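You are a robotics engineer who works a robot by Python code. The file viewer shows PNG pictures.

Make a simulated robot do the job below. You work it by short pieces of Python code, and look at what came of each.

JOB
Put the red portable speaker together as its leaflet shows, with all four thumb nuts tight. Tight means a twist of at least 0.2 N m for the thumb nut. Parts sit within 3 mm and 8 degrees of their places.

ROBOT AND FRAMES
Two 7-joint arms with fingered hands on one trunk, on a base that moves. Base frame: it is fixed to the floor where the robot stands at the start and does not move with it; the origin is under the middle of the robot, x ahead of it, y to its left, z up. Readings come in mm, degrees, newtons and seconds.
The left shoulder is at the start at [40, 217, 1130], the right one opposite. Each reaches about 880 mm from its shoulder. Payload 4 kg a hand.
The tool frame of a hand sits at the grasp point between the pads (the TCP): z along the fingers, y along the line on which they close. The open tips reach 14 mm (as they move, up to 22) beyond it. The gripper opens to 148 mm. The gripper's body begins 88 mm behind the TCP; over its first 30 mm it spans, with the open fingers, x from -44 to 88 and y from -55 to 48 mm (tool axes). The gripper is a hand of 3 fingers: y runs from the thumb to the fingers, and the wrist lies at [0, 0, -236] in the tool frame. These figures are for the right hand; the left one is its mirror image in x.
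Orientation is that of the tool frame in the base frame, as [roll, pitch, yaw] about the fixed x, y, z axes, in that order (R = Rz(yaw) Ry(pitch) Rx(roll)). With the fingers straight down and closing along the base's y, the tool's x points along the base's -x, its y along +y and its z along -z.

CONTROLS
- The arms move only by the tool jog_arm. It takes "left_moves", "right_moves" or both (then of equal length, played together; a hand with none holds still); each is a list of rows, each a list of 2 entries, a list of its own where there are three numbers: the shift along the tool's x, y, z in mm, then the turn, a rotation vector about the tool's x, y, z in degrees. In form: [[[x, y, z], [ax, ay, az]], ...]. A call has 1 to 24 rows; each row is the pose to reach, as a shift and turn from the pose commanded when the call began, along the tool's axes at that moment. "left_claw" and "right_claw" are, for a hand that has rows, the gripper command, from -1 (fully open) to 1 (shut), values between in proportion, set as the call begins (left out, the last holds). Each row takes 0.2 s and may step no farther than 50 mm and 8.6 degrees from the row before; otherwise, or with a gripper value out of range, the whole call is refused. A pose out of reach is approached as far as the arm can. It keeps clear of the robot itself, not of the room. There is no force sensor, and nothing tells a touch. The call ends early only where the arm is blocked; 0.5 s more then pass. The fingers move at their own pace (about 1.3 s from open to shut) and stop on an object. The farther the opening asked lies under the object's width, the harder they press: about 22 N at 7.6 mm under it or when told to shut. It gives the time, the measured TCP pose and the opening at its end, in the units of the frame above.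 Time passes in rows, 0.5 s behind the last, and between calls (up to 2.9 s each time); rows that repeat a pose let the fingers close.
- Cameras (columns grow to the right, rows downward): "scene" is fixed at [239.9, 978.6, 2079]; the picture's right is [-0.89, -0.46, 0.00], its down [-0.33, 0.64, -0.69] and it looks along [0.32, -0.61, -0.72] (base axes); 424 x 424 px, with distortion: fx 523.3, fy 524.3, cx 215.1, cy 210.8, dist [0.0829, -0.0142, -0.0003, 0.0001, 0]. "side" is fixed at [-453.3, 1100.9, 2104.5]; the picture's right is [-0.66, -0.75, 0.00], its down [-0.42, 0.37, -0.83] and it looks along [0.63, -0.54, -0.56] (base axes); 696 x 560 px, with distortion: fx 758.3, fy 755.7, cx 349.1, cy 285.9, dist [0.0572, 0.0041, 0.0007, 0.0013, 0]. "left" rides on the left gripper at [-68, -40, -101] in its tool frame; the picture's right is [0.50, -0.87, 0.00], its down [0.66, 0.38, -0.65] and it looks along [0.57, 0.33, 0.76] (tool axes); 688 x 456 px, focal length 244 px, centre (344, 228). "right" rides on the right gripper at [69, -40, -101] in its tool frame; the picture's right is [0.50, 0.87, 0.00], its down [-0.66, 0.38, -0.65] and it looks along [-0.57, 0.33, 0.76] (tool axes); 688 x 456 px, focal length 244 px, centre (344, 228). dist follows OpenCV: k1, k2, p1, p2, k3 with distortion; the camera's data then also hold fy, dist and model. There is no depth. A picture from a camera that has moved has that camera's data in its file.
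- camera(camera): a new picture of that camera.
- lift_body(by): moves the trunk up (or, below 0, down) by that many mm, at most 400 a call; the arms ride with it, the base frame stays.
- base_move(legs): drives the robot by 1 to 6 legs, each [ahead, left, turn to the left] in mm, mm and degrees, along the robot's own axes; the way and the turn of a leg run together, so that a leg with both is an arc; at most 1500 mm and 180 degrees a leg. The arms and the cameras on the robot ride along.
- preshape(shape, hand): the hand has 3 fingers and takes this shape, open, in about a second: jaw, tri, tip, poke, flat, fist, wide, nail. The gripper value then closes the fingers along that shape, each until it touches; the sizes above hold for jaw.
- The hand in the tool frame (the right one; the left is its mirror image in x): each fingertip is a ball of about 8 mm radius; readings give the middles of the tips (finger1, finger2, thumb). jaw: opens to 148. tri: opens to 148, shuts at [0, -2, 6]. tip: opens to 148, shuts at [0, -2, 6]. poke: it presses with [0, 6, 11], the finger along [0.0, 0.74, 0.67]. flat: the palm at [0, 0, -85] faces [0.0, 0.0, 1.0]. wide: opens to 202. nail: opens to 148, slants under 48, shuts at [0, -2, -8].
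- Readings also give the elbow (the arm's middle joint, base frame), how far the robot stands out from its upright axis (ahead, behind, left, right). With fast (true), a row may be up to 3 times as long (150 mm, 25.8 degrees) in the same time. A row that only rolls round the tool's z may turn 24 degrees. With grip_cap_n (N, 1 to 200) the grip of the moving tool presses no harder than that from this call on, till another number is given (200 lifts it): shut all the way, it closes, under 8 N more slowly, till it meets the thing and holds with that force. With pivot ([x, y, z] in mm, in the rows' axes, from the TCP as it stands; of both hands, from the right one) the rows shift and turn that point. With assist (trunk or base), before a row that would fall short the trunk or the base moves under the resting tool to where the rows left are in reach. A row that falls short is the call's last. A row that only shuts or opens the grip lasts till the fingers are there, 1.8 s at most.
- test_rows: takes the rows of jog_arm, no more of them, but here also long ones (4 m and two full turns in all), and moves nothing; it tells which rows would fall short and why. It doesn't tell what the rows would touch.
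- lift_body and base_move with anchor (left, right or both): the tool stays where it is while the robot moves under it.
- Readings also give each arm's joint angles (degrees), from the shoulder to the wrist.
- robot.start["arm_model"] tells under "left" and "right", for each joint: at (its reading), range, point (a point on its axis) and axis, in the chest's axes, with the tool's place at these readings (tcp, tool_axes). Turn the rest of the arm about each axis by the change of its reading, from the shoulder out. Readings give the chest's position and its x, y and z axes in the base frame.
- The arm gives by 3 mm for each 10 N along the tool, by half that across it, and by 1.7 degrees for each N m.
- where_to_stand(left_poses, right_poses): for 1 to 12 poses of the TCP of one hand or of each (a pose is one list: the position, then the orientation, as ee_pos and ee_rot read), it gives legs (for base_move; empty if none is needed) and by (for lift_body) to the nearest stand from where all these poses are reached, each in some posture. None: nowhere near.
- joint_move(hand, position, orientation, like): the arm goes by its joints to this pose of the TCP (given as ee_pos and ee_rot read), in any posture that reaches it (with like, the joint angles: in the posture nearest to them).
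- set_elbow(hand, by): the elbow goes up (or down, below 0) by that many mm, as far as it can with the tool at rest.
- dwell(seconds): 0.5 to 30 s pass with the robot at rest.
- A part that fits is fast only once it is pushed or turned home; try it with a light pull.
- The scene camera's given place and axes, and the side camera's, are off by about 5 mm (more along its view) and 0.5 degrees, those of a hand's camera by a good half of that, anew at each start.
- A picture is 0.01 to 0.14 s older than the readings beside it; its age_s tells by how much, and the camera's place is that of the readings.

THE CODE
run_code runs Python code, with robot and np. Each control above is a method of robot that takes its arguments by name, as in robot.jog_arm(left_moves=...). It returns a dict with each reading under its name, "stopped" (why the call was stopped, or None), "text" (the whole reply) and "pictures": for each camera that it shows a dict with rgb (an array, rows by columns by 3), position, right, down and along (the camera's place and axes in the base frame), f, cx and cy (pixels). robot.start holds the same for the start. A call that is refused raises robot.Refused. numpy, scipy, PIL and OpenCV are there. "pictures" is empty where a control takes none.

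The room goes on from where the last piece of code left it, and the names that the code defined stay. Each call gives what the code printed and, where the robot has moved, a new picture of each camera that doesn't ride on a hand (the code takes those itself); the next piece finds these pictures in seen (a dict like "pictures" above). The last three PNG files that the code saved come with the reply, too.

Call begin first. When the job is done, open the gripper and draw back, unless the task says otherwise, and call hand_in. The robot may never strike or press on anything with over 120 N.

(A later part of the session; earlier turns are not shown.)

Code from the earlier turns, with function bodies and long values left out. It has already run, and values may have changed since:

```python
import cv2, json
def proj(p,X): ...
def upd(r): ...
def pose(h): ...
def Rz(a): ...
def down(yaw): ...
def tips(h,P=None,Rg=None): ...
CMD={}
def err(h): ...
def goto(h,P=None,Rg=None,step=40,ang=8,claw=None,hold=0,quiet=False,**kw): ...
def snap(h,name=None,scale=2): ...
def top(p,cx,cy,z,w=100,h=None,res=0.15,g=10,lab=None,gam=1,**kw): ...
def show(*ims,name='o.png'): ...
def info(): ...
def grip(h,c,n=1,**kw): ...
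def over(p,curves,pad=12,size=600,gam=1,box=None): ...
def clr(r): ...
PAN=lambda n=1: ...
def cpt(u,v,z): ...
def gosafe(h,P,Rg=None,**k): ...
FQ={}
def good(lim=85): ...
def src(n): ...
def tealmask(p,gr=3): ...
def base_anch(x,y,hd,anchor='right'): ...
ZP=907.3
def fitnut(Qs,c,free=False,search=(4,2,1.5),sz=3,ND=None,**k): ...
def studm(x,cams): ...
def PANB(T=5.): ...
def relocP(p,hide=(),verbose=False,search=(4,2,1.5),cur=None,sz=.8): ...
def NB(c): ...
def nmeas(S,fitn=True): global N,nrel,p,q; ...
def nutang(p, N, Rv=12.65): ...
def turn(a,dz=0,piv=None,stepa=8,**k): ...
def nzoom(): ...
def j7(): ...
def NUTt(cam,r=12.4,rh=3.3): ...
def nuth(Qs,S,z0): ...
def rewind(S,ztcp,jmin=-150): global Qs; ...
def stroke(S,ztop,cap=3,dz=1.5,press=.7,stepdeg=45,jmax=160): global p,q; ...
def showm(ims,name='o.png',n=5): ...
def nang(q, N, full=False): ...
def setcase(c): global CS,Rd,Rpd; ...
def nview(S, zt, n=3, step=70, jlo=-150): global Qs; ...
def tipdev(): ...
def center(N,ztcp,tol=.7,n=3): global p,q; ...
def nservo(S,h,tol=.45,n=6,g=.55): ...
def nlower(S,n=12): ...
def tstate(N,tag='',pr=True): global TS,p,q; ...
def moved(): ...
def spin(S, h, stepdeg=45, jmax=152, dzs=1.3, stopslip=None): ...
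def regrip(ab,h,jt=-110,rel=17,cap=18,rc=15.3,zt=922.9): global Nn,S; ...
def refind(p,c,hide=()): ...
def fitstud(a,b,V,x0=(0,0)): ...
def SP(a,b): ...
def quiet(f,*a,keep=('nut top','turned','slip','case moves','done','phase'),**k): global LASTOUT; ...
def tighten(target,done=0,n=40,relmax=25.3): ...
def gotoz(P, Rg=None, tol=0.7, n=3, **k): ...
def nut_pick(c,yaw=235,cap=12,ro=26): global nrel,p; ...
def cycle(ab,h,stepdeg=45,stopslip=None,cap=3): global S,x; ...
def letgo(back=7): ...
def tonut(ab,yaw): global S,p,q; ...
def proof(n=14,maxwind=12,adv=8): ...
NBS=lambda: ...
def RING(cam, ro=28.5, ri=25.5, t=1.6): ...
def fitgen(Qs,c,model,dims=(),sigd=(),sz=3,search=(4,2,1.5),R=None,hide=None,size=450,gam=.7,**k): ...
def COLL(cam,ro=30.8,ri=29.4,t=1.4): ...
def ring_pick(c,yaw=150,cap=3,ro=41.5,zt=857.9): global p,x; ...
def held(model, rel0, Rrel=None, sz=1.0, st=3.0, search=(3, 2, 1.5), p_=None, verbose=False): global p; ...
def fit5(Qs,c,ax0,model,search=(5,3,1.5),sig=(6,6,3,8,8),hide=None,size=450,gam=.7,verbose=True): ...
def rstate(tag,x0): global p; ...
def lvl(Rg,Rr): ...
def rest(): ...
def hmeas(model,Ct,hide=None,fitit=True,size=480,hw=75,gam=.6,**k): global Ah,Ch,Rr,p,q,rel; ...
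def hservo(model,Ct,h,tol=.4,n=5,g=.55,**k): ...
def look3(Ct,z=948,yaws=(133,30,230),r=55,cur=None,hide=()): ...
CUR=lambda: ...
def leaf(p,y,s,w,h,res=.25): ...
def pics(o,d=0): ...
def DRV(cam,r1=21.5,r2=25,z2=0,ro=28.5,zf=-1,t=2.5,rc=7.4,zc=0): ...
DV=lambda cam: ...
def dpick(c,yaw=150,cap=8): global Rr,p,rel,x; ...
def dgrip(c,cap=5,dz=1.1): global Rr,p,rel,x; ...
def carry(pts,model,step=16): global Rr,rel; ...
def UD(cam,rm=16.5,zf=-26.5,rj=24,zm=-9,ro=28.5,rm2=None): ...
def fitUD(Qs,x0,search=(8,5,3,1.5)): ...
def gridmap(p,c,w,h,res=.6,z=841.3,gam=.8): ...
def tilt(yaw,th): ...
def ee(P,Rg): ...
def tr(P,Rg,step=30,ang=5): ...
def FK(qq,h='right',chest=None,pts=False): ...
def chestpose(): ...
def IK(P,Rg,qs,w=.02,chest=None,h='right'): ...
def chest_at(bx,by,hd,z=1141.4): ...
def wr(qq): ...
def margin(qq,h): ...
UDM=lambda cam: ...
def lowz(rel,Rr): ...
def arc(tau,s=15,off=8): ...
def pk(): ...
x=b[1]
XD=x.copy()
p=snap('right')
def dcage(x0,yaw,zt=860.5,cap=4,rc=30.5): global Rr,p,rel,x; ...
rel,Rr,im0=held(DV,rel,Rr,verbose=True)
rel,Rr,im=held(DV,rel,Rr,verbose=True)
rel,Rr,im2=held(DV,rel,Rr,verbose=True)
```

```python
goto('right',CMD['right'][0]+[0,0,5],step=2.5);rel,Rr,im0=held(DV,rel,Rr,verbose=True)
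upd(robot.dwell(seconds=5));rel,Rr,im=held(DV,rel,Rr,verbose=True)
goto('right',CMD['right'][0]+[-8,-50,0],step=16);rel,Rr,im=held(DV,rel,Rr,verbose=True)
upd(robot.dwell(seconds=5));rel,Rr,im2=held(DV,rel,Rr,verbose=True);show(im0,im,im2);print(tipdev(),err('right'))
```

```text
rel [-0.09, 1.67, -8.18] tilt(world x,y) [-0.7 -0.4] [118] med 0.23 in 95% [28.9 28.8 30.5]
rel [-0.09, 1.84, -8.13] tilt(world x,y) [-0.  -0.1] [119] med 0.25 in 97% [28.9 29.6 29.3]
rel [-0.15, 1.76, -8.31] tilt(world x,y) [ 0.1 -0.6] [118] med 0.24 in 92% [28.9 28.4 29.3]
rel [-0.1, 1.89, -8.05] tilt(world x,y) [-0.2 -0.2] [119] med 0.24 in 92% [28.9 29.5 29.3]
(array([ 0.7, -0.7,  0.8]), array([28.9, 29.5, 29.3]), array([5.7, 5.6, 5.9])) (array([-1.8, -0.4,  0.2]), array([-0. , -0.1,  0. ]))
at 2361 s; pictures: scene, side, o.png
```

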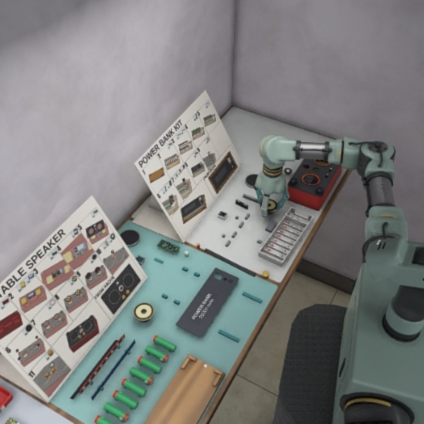

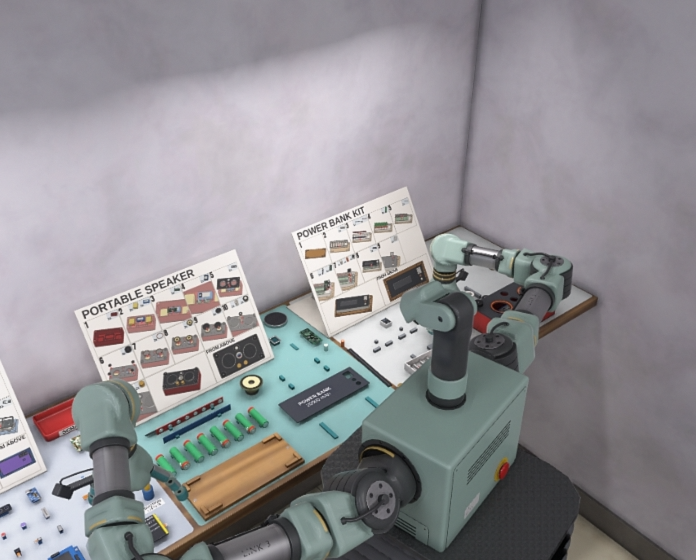

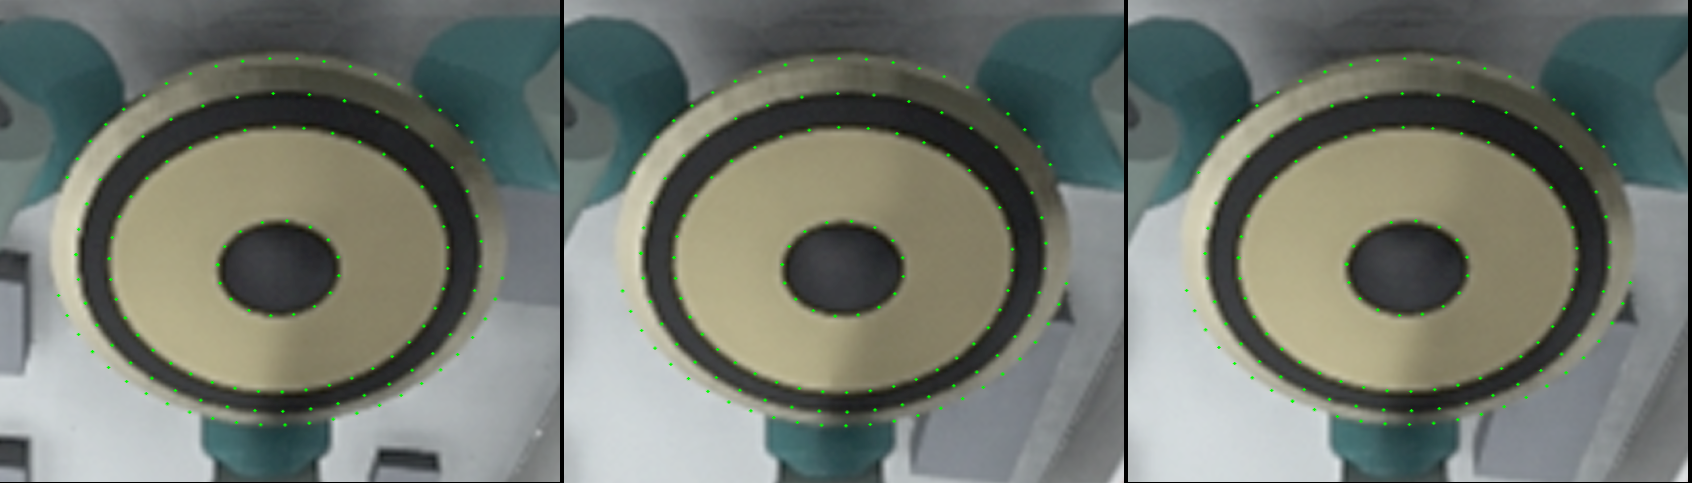

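```python
Ct=cpt(0,55,ZP)
im=carry([([625,-185,875],60),([622,-188,957],55),([Ct[0],Ct[1],957],47)],DV,step=14)
def DHIDE(C): return []
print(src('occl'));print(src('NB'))
im=hmeas(DV,Ct,sz=.5,st=1.5,hw=110,size=700);show(im)
```

```text
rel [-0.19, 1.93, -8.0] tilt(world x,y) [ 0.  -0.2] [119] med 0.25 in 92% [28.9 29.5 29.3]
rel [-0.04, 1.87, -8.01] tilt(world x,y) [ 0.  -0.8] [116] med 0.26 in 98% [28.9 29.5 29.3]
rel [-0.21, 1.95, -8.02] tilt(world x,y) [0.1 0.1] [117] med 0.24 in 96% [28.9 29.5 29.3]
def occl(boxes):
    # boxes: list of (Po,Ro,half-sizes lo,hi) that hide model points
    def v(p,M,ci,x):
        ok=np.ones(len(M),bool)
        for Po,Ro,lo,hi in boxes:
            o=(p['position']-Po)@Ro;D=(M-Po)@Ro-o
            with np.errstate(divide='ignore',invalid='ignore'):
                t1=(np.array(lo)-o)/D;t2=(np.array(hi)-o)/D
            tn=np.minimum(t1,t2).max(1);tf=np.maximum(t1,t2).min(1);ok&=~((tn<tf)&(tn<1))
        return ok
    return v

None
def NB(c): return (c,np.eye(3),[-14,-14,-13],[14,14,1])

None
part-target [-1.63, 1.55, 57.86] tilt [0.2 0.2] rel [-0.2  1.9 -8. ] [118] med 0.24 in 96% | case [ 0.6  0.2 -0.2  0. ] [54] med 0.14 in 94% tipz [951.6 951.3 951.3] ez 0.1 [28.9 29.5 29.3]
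at 2368 s; pictures: scene, side, o.png
```

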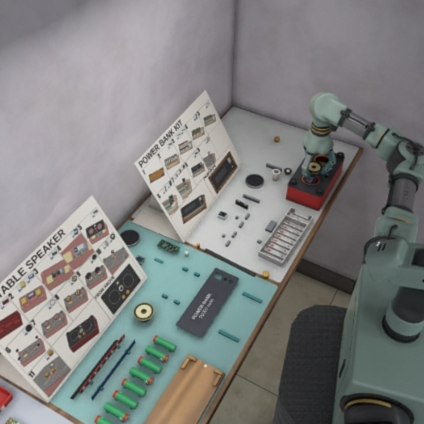

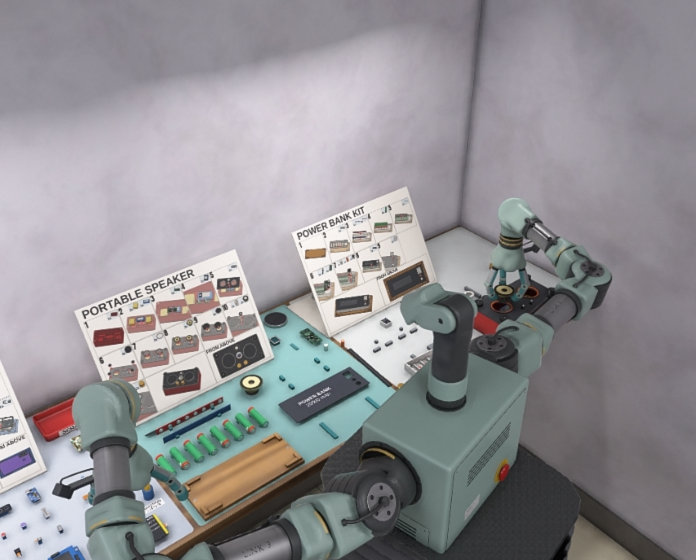

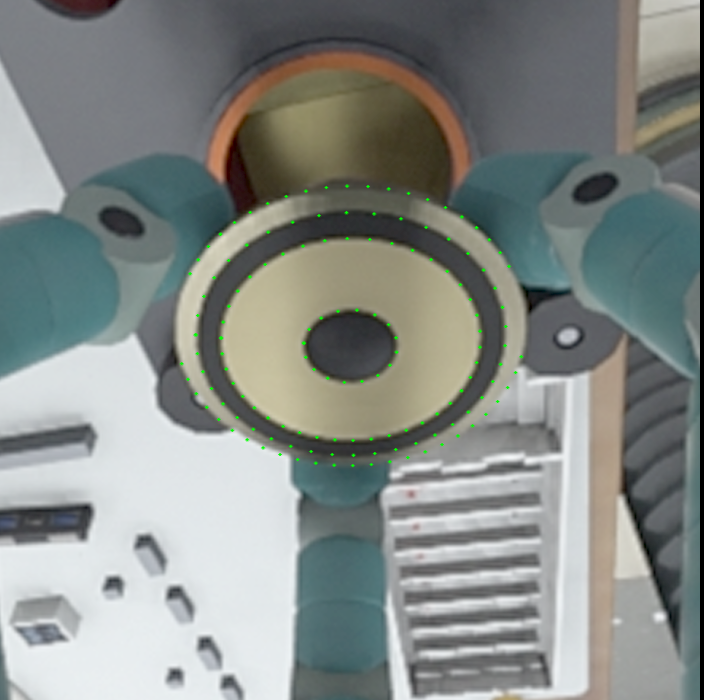

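```python
def DH(C): return [(C,np.eye(3),[-27,-27,-8],[27,27,1]),(C,np.eye(3),[-18,-18,-30],[18,18,0])]
off=pose('right')[1]@np.r_[rel[:2],0]*.35;Ca=Ct+off
ims=hservo(DV,Ca,38,tol=.8,n=3,hide=DH,sz=.5,st=1.5,hw=110,size=600)
ims2=hservo(DV,Ca,26.5,tol=.6,n=4,hide=DH,sz=.5,st=1.5,hw=110,size=600);show(ims[-1],ims2[-1])
```

```text
part-target [-1.19, 1.02, 57.83] tilt [0.2 0.2] rel [-0.2  1.9 -8.1] [118] med 0.23 in 96% | case [ 0.6  0.2 -0.2  0. ] [51] med 0.10 in 96% tipz [951.5 951.3 951.2] ez 0.1 [28.9 29.5 29.3]
part-target [-0.66, 1.16, 40.04] tilt [0.1 0.4] rel [-0.1  1.9 -8.1] [118] med 0.22 in 96% | case [ 0.8 -0.7  0.3  0.1] [52] med 0.16 in 96% tipz [933.7 933.4 933.4] ez -1.1 [28.9 29.5 29.3]
part-target [0.03, 0.51, 39.22] tilt [-0.   0.4] rel [-0.1  1.9 -8.1] [118] med 0.20 in 97% | case [ 0.6 -0.9  0.1 -0. ] [55] med 0.15 in 96% tipz [932.8 932.6 932.6] ez -0.8 [28.9 29.5 29.3]
part-target [0.02, 0.5, 39.24] tilt [-0.   0.4] rel [-0.1  1.9 -8.2] [118] med 0.19 in 97% | case [ 0.6 -0.9  0.1  0. ] [55] med 0.18 in 96% tipz [932.8 932.6 932.6] ez -0.8 [28.9 29.5 29.3]
part-target [0.07, 0.42, 28.23] tilt [-0.1  0.1] rel [-0.1  1.9 -8.1] [117] med 0.21 in 97% | case [ 0.4 -0.4  0.1  0.1] [59] med 0.13 in 92% tipz [921.8 921.6 921.6] ez -1.6 [28.9 29.5 29.3]
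part-target [-0.02, 0.38, 28.03] tilt [-0.1  0. ] rel [-0.2  1.9 -8.1] [117] med 0.22 in 96% | case [ 0.4 -0.5 -0.3  0. ] [60] med 0.14 in 90% tipz [921.6 921.4 921.4] ez -0.7 [28.9 29.5 29.3]
part-target [-0.16, 0.27, 27.39] tilt [-0.1 -0. ] rel [-0.2  1.9 -8.1] [117] med 0.21 in 95% | case [ 0.7 -0.7 -0.3  0. ] [59] med 0.13 in 92% tipz [921.  920.8 920.8] ez -0.2 [28.9 29.5 29.3]
at 2371 s; pictures: scene, side, o.png
```

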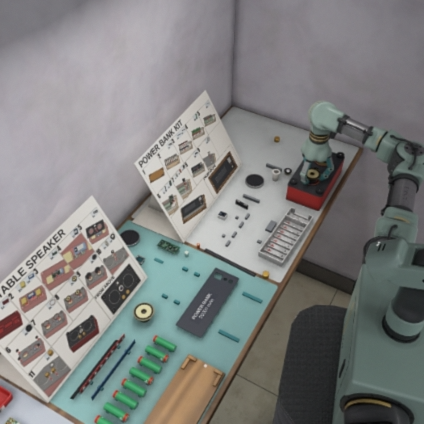

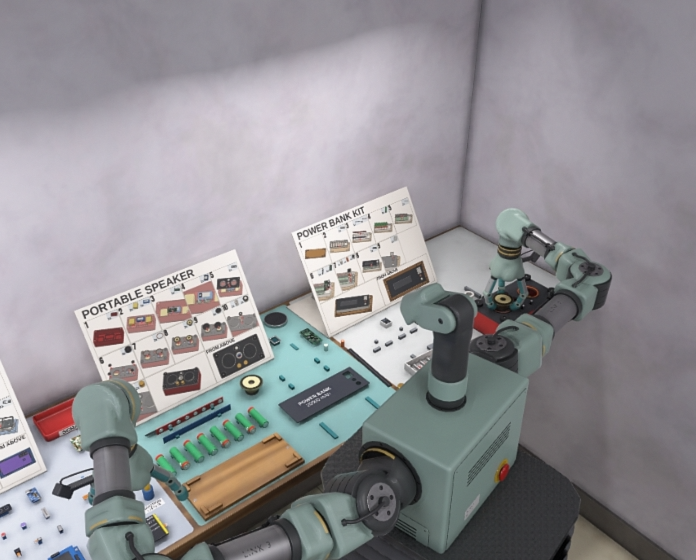

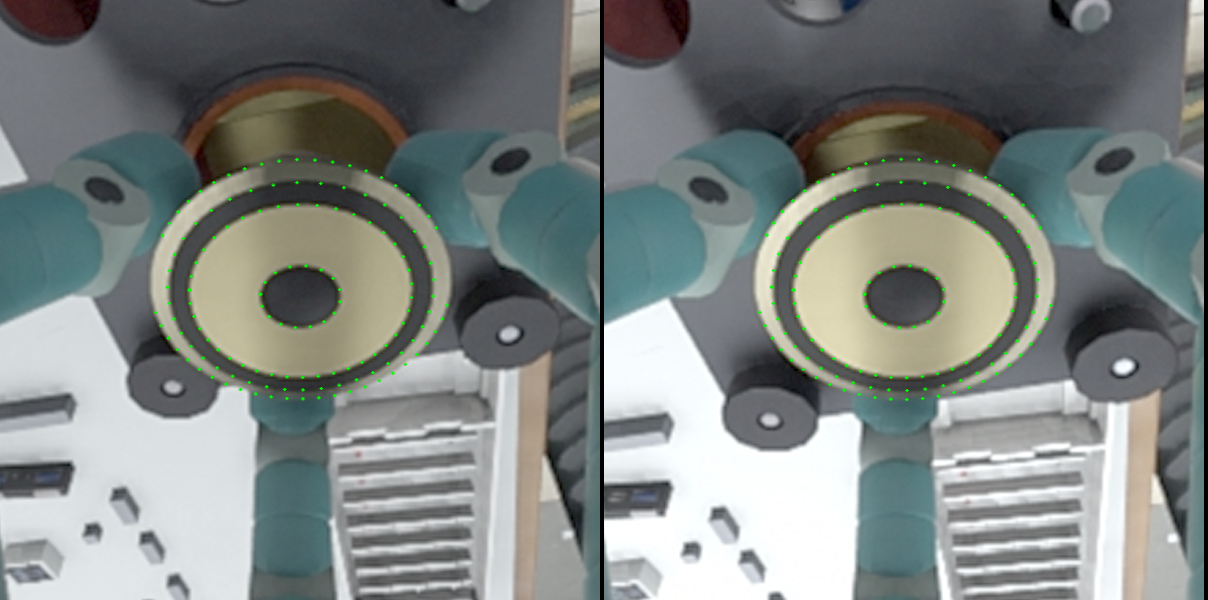

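```python
ims=[]
goto('right',CMD['right'][0]+[0,0,-1.5],quiet=True)
def pk2(hw=100):
    global p
    p=snap('right');ims.append(over(p,[np.array([Ct])],box=(*proj(p,Ct+[0,0,10]),hw),size=470,gam=.6));print(tipdev()[1],tips('right')[:,2],err('right')[0])
for r_ in (31.5,33.5,35.5,40):
    grip('right',clr(r_),3);pk2()
show(*ims)
```

```text
[33.1 32.1 32.5] [919.9 918.9 920. ] [0.5 0.8 0.8]
[34.9 34.8 33.8] [919.8 919.5 919.6] [0.4 0.8 0.9]
[35.5 35.3 35.9] [920.4 921.6 919.9] [0.5 0.7 1. ]
[40.7 39.7 39.9] [920.  919.3 920.7] [0.5 0.8 0.9]
at 2377 s; pictures: scene, side, o.png
```

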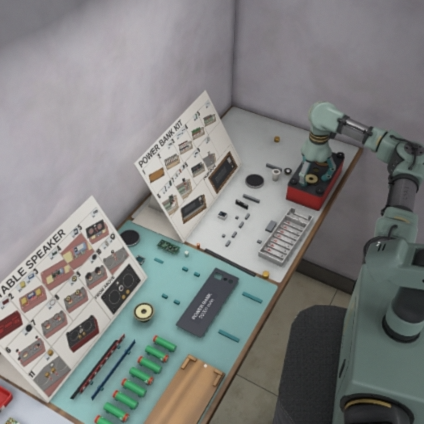

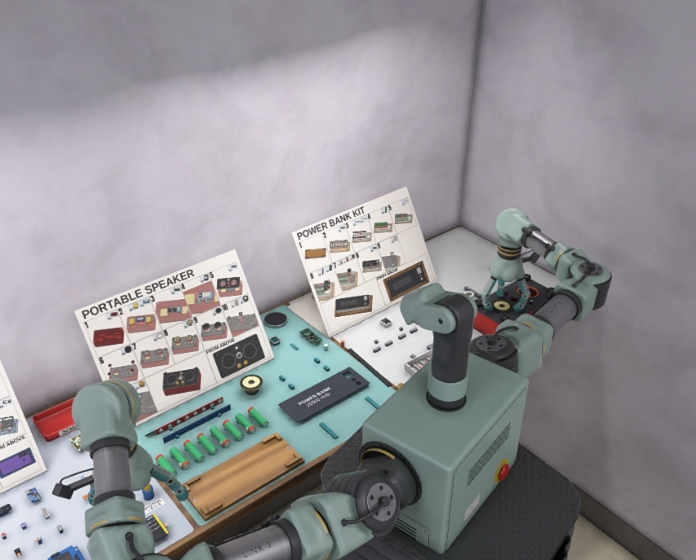

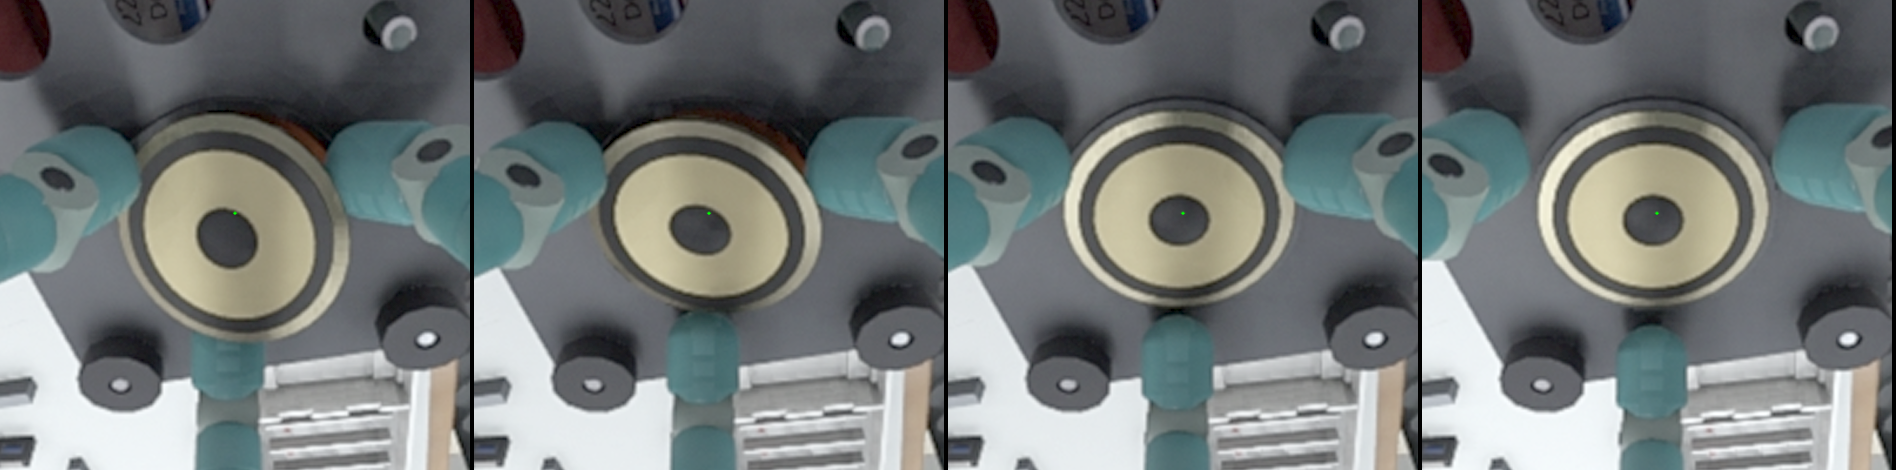

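```python
goto('right',CMD['right'][0]+[0,0,25],step=8)
V=look3(Ct,z=950,yaws=(47,-30,110),r=58,cur=PAN()[:4]+PAN()[7:10]+[PAN()[5]],hide=[(Ct+[0,0,5],np.eye(3),[-28,-28,-5],[28,28,0])]) if False else None
Rs=[]
for yw in (47,-30,110):
    gosafe('right',[Ct[0],Ct[1],950],down(yw),claw=clr(58));v=relocP(snap('right'),NBS(),cur=CUR());print(v['case'],FQ['txt'].split(' n ')[1]);Rs.append(v)
x,ims=fit5(Rs,Ct+[0,0,5.3],[0,0],DV,search=(3,1.5),size=600);print(x[:3]-Ct);show(*ims);info()
```

```text
[ 541.7 -349.7  907.    -0.5] [66] med 0.14 in 97%
[ 541.1 -350.   907.6   -0.4] [72] med 0.26 in 97%
[ 542.3 -349.9  907.8   -0.5] [62] med 0.13 in 98%
fit [541.89, -294.53, 912.74, -0.79, 0.17] n [140, 139, 140] med 0.19 in 99%
[ 0.2 -0.4  5.4]
left [399.1, 837.2, 1089.9] [179.0, 0.0, -68.0] q [139.8, 75.0, -112.0, 110.7, -125.0, 143.9, -9.9] el [151.5, 921.7, 1218.4] open 147.6
right [543.5, -293.7, 950.8] [179.8, 0.1, -70.0] q [83.9, 100.3, -75.5, 79.5, 131.9, -122.4, -166.4] el [273.0, -222.4, 1145.0] open 98.4
[148.2, 342.7, 12.1] [438.0, 276.0, 632.0, 795.0] [149.8, 345.8, 1134.3]
at 2385 s; pictures: scene, side, o.png
```

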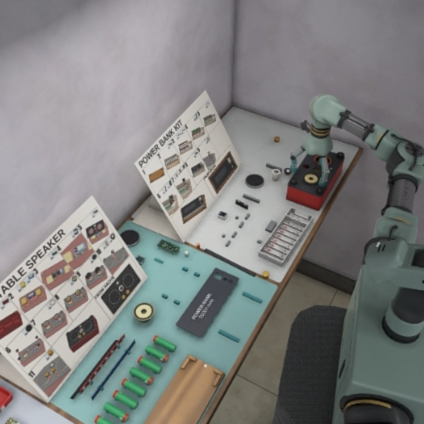

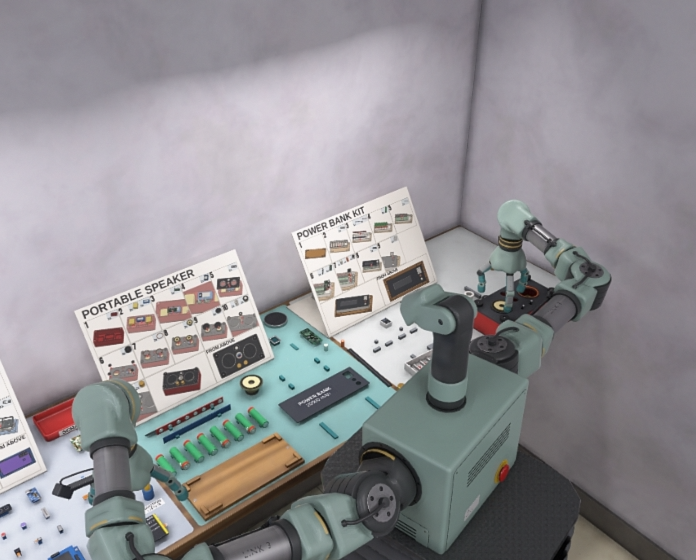

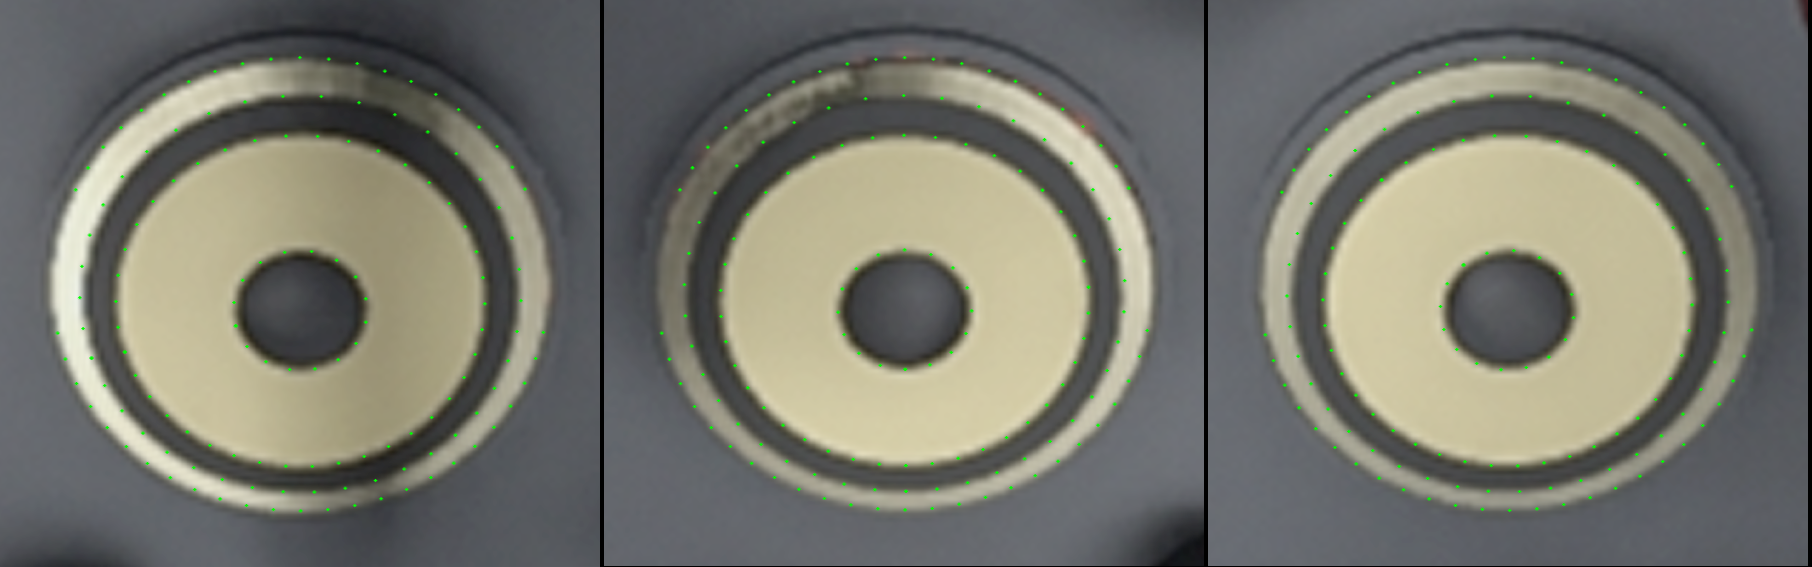

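```python
gosafe('right',[570,-200,1000],down(20));gosafe('right',[620,-20,1000],down(0))
base_anch(147,265,16)
gosafe('right',[720,330,990],down(-20));gosafe('right',[755,372,945],down(-30),claw=clr(62));p=snap('right');info()
show(gridmap(p,[760,376],260,220,.3),cv2.resize(p['rgb'],None,fx=1.5,fy=1.5))
```

```text
goto err [-1.3  2.4  3. ] [ 0.  -0.1  0.1]
base [146.6 269.9  15.9] None [ 618.3  -17.9 1001.5] [458.7, -228.2, 1141.5]
goto err [-1.3 -1.7  2.9] [-0.2  0.3  0.1]
left [364.1, 775.8, 1089.6] [179.0, 0.1, -64.4] q [135.5, 76.7, -108.3, 112.7, -126.0, 143.3, -8.6] el [113.9, 842.7, 1224.5] open 147.6
right [754.1, 371.7, 947.2] [-179.9, 0.0, 150.0] q [87.2, 10.0, -75.7, 59.7, 124.3, -125.0, 48.1] el [605.1, 135.9, 1138.9] open 105.6
[146.6, 269.9, 15.9] [694.0, 276.0, 638.0, 326.0] [151.3, 269.6, 1150.7]
at 2405 s; pictures: scene, side, o.png
```

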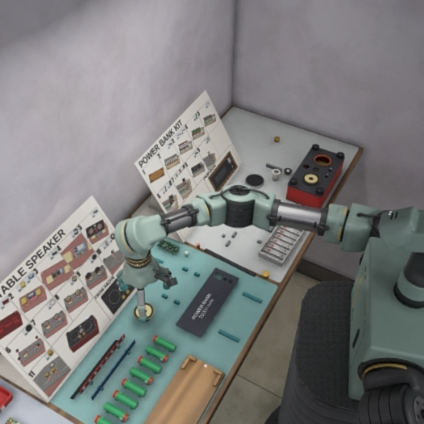

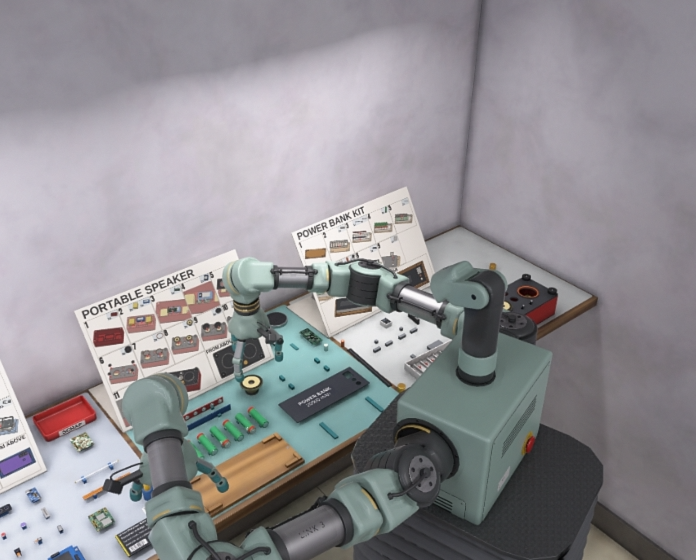

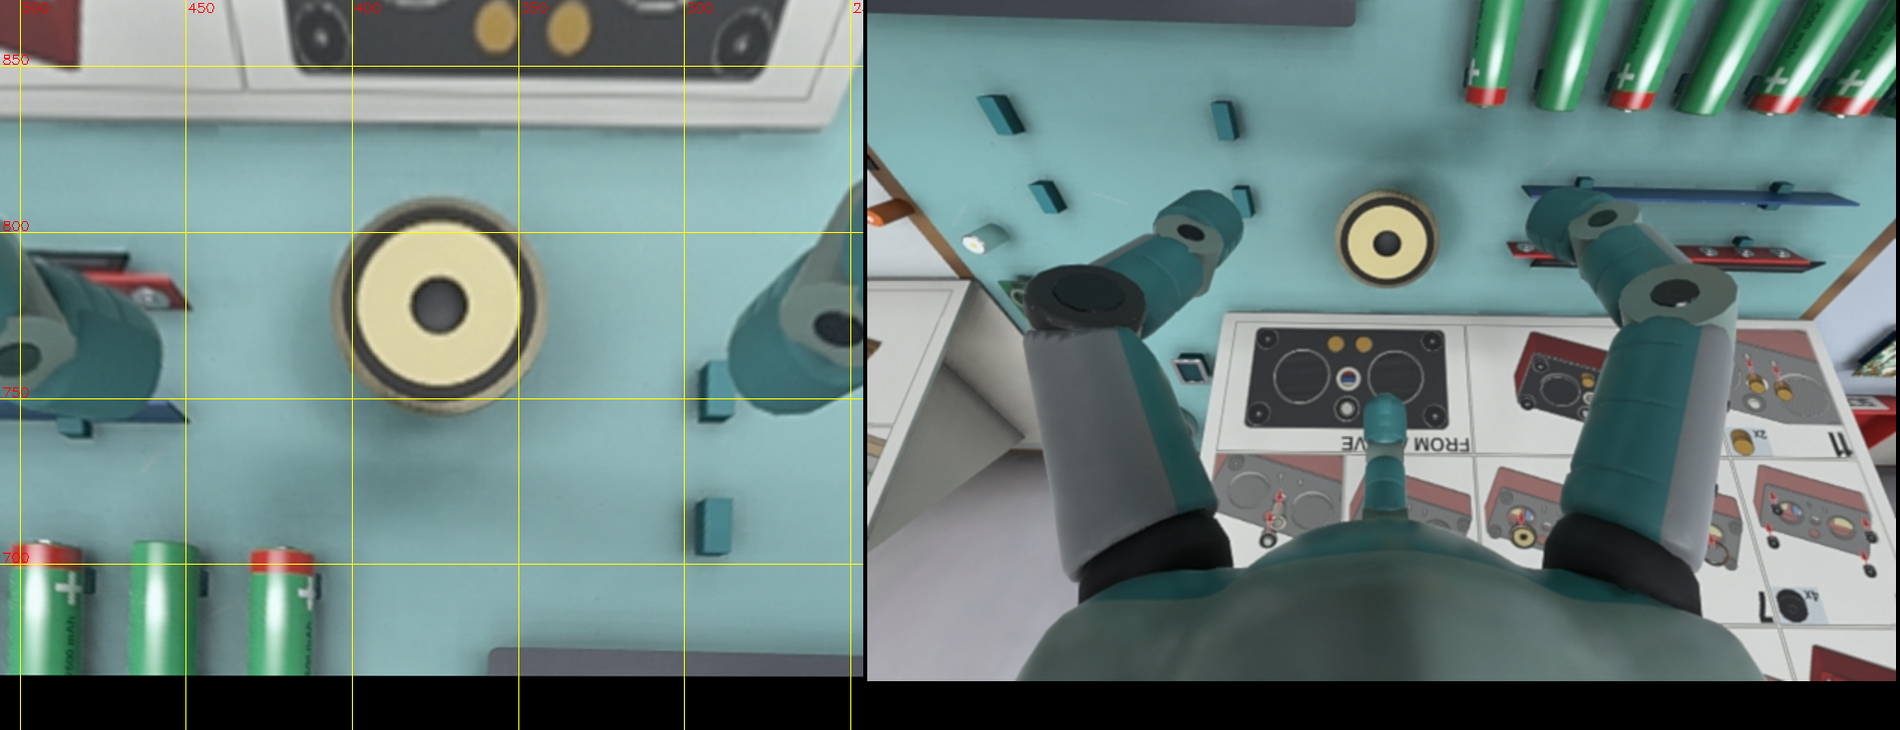

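```python
def tealmask2(p):
    p.pop('mask',None)
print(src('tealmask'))
res=[]
for dx in (-4,0,4):
    xx,im=fitgen([p],[765+dx,373.5,871.2],DV,sz=.3,search=(4,2,1.5));res.append((FQ['in'],xx,im[0]))
b=max(res,key=lambda t:t[0]);x=b[1];show(b[2]);XD=x.copy()
```

```text
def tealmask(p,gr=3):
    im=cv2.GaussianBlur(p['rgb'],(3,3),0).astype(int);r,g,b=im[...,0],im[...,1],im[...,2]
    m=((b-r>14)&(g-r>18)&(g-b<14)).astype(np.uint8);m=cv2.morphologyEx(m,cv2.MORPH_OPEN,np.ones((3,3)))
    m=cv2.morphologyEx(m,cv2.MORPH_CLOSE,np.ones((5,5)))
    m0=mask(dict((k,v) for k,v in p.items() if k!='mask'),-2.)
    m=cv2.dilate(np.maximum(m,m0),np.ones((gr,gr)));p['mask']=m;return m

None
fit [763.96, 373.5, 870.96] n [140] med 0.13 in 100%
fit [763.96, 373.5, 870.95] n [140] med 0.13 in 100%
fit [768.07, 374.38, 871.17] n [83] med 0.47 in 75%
at 2405 s; pictures: o.png
```

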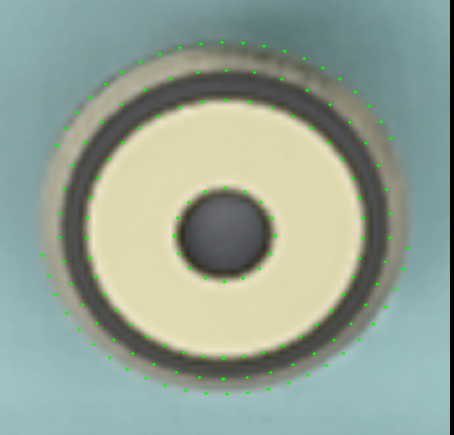

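```python
im0=dcage(XD,-30,zt=859.5)
grip('right',clr(28.7),6,grip_cap_n=4);print(tipdev(),err('right')[0])
rel,Rr,im0=held(DV,rel,Rr,verbose=True)
goto('right',CMD['right'][0]+[0,0,9],step=2.5);rel,Rr,im=held(DV,rel,Rr,verbose=True)
for i in range(2):
    upd(robot.dwell(seconds=4));rel,Rr,im2=held(DV,rel,Rr,verbose=True)
show(im0,im,im2);print(tipdev(),err('right'))
```

```text
fit [763.91, 372.85, 870.99] n [96] med 0.16 in 99%
rel [-0.62, -0.66, -11.66] tilt(world x,y) [-0.9  0.1] [90] med 0.22 in 100% [41.6 41.8 42. ]
[-0.6  1.  -0. ] [853.  852.9 852.9]
(array([ 1.5, -0.6, -0.4]), array([28.2, 29.3, 29.6]), array([6.3, 5.9, 5.7])) [-0.5  0.5  0.2]
rel [-1.21, -1.85, -11.81] tilt(world x,y) [-3.8 -0.1] [43] med 0.44 in 70% [28.2 29.3 29.6]
rel [-0.23, -1.62, -12.13] tilt(world x,y) [-3.6 -2.5] [34] med 0.49 in 68% [27.9 29.3 29.6]
rel [0.53, -0.95, -12.78] tilt(world x,y) [-4.1 -1.4] [39] med 0.51 in 69% [28.7 29.3 29.6]
rel [1.29, 0.81, -13.01] tilt(world x,y) [-3.5  3.7] [61] med 0.30 in 89% [28.7 29.3 29. ]
(array([-0.3, -0.6, -0.1]), array([28.7, 29.3, 29. ]), array([5.7, 5.9, 4.8])) (array([ 0.6, -0.9,  0.5]), array([-0.2,  0.1,  0. ]))
at 2427 s; pictures: scene, side, o.png
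```

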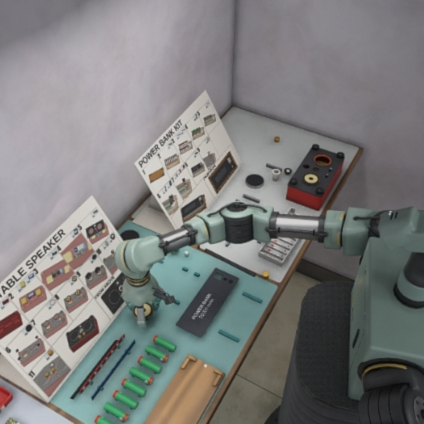

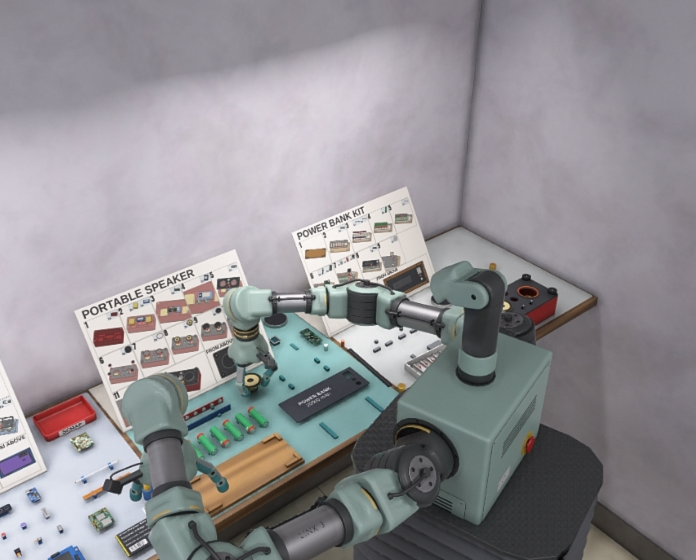

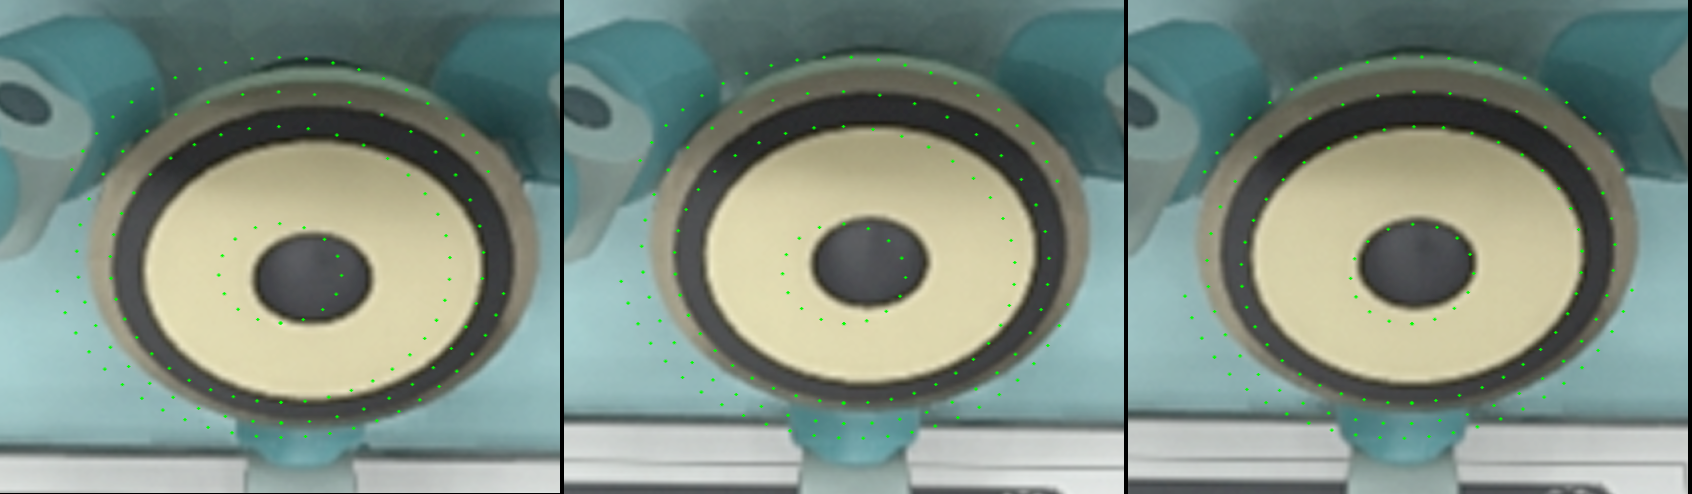

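```python
R_UP=down(0).T@Rz(0)
def heldbest(model,starts,Rr0,**k):
    global rel,Rr,p
    pp=snap('right');res=[]
    for s in starts:
        a,b,im=held(model,np.array(s,float),Rr0,p_=pp,**k);res.append((FQ['in']*float(FQ['txt'].split(' n [')[1].split(']')[0]),a,b,im,FQ['txt']))
    b=max(res,key=lambda t:t[0]);rel,Rr=b[1],b[2];print(rel,np.degrees((pose('right')[1]@Rr)[:2,2]),b[4].split(' n ')[1],tipdev()[1]);return b[3]
im=heldbest(DV,[[0,y,z] for y in (1,2.5) for z in (-8,-10,-12)],pose('right')[1].T);show(im)
```

```text
[ 0.2  2.1 -9.1] [-0.7  0.4] [94] med 0.20 in 100% [28.7 29.3 29. ]
at 2427 s; pictures: o.png
```

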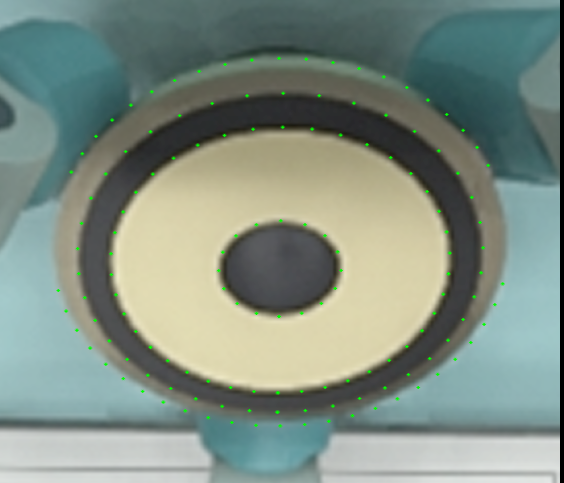

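```python
Ct=cpt(0,-55,ZP)
im=carry([([755,360,893],-30),([715,250,893],-22),([660,100,893],-10),([635,-60,893],0),([625,-175,895],10),([622,-180,957],13),([Ct[0]+20,-300,957],13),([Ct[0],Ct[1],957],13)],DV,step=14)
im=hmeas(DV,Ct,hide=DH,sz=.5,st=1.5,hw=130,size=700);show(im);info()
```

```text
rel [-0.22, 2.08, -8.88] tilt(world x,y) [ 0.3 -0.1] [94] med 0.24 in 99% [28.7 29.  28.6]
rel [-0.01, 2.17, -8.96] tilt(world x,y) [-0.4  0.1] [83] med 0.23 in 100% [28.7 28.3 28.9]
rel [-0.2, 1.59, -9.39] tilt(world x,y) [-1.3 -2. ] [96] med 0.25 in 96% [28.3 27.9 29.4]
rel [0.09, 1.5, -9.24] tilt(world x,y) [ 0.2 -2.4] [116] med 0.29 in 97% [28.1 27.9 30. ]
rel [0.07, 1.5, -9.2] tilt(world x,y) [ 0.5 -2.5] [114] med 0.27 in 99% [28.1 27.9 30. ]
rel [0.06, 1.47, -9.17] tilt(world x,y) [ 0.8 -2.8] [114] med 0.29 in 98% [28.1 27.9 30. ]
rel [0.09, 1.49, -9.04] tilt(world x,y) [ 1.  -2.6] [114] med 0.31 in 96% [28.1 27.9 30. ]
rel [0.03, 1.73, -8.92] tilt(world x,y) [ 1.6 -2.1] [112] med 0.26 in 96% [28.1 27.9 28.8]
part-target [-0.87, 2.08, 58.32] tilt [ 1.8 -1.9] rel [-0.   1.8 -8.9] [115] med 0.24 in 94% | case [ 0.1 -0.7  0.2  0.1] [46] med 0.14 in 100% tipz [950.2 950.5 950.6] ez 0.5 [28.1 27.9 28.8]
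left [365.2, 773.0, 1091.4] [179.0, 0.2, -64.4] q [134.2, 77.0, -108.2, 112.8, -125.5, 141.7, -7.7] el [113.6, 847.4, 1226.8] open 147.6
right [539.4, -404.9, 957.5] [180.0, 0.0, -167.1] q [63.9, 106.4, -69.2, 72.3, 132.1, -106.5, -86.2] el [278.8, -294.3, 1201.0] open 40.7
[146.6, 269.9, 15.9] [438.0, 276.0, 635.0, 823.0] [149.5, 265.9, 1155.1]
at 2452 s; pictures: scene, side, o.png
```

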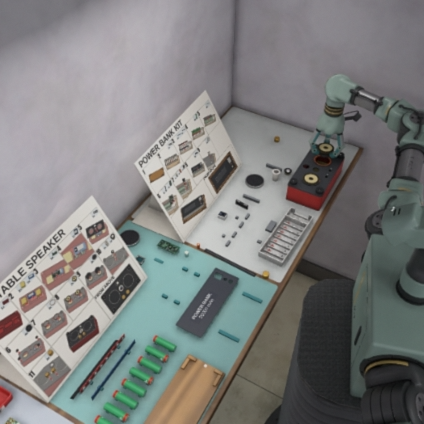

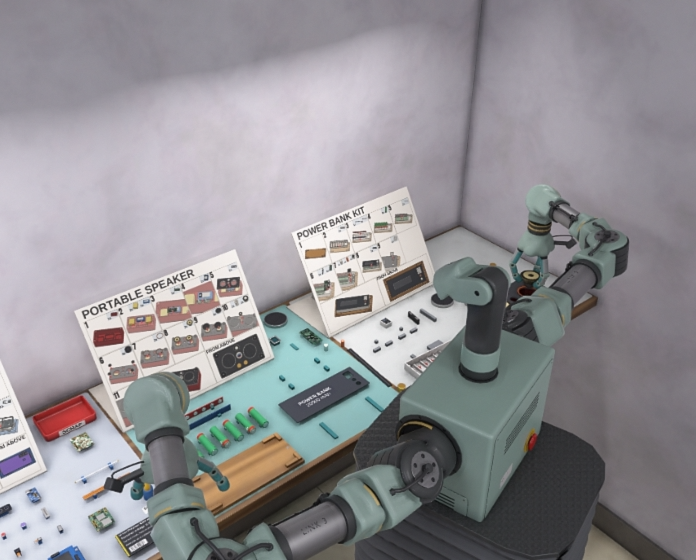

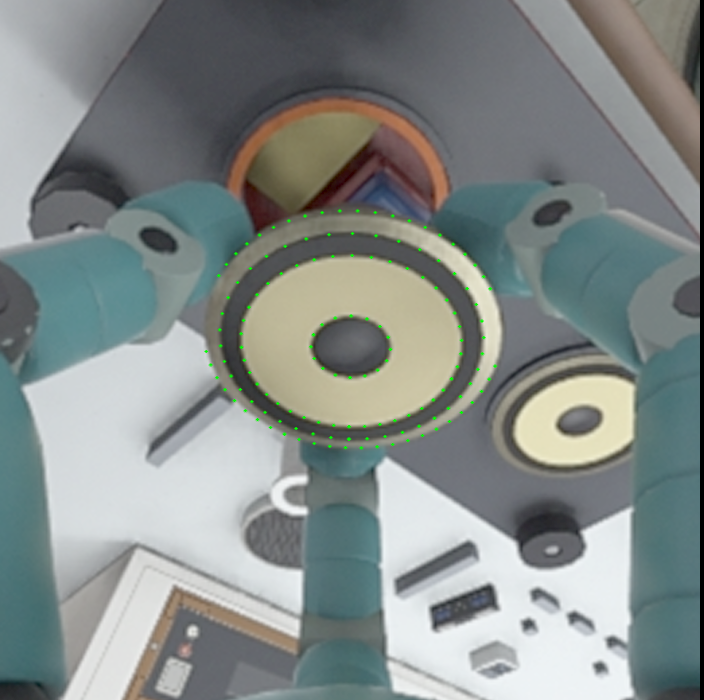

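```python
off=pose('right')[1]@np.r_[rel[:2],0]*.35;Ca=Ct+off
ims=hservo(DV,Ca,38,tol=.8,n=3,hide=DH,sz=.5,st=1.5,hw=110,size=600)
ims2=hservo(DV,Ca,27.3,tol=.6,n=4,hide=DH,sz=.5,st=1.5,hw=110,size=600)
d=Ch-Ca;assert np.linalg.norm(d[:2])<1.3 and d[2]<29.5
ims=[]
for r_ in (31,34,40):
    grip('right',clr(r_),3);pk2()
show(ims2[-1],*ims)
```

```text
part-target [-0.74, 1.48, 58.32] tilt [ 1.8 -1.9] rel [-0.   1.8 -8.9] [115] med 0.24 in 95% | case [ 0.1 -0.7  0.2  0.1] [46] med 0.15 in 100% tipz [950.2 950.5 950.6] ez 0.5 [28.1 27.9 28.8]
part-target [0.56, 1.77, 40.86] tilt [ 1.6 -1.6] rel [-0.1  1.8 -8.9] [113] med 0.19 in 92% | case [-0.8 -1.2  0.1  0.1] [48] med 0.13 in 100% tipz [932.7 933.  933.2] ez -0.5 [28.1 27.9 28.8]
part-target [0.29, 0.7, 38.75] tilt [ 1.5 -1.6] rel [-0.1  1.8 -8.9] [115] med 0.22 in 95% | case [-0.1 -0.9  0.3  0.1] [45] med 0.13 in 100% tipz [930.6 930.9 931.1] ez 0.5 [28.1 27.9 28.8]
part-target [0.3, 0.7, 38.75] tilt [ 1.5 -1.6] rel [-0.1  1.8 -8.9] [115] med 0.21 in 94% | case [-0.1 -0.9  0.3  0.1] [45] med 0.13 in 98% tipz [930.6 930.9 931.1] ez 0.5 [28.1 27.9 28.8]
part-target [-0.49, -0.08, 28.99] tilt [ 1.6 -1.6] rel [-0.1  1.8 -9. ] [114] med 0.21 in 95% | case [-0.2 -0.4  0.5  0.1] [56] med 0.09 in 96% tipz [920.8 921.1 921.3] ez 0.8 [28.1 27.9 28.8]
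part-target [0.2, 0.36, 28.21] tilt [ 1.6 -1.6] rel [-0.1  1.8 -8.9] [113] med 0.21 in 96% | case [-0.1 -0.3  0.3  0.1] [56] med 0.10 in 98% tipz [920.  920.3 920.5] ez 0.9 [28.1 27.9 28.8]
part-target [0.09, 0.14, 27.2] tilt [ 1.7 -1.6] rel [-0.1  1.8 -8.9] [115] med 0.20 in 96% | case [-0.5 -1.1  0.6  0.1] [57] med 0.09 in 100% tipz [919.  919.3 919.5] ez -0.0 [28.1 27.9 28.8]
[31.1 31.6 31.6] [919.3 920.1 920. ] [-0.8  0.6 -0.1]
[34.3 34.8 34.4] [919.9 920.2 920.6] [-1.1  0.8  0.3]
[41.3 40.6 40.4] [919.9 920.4 920.5] [-0.8  0.8  0.3]
at 2460 s; pictures: scene, side, o.png
```

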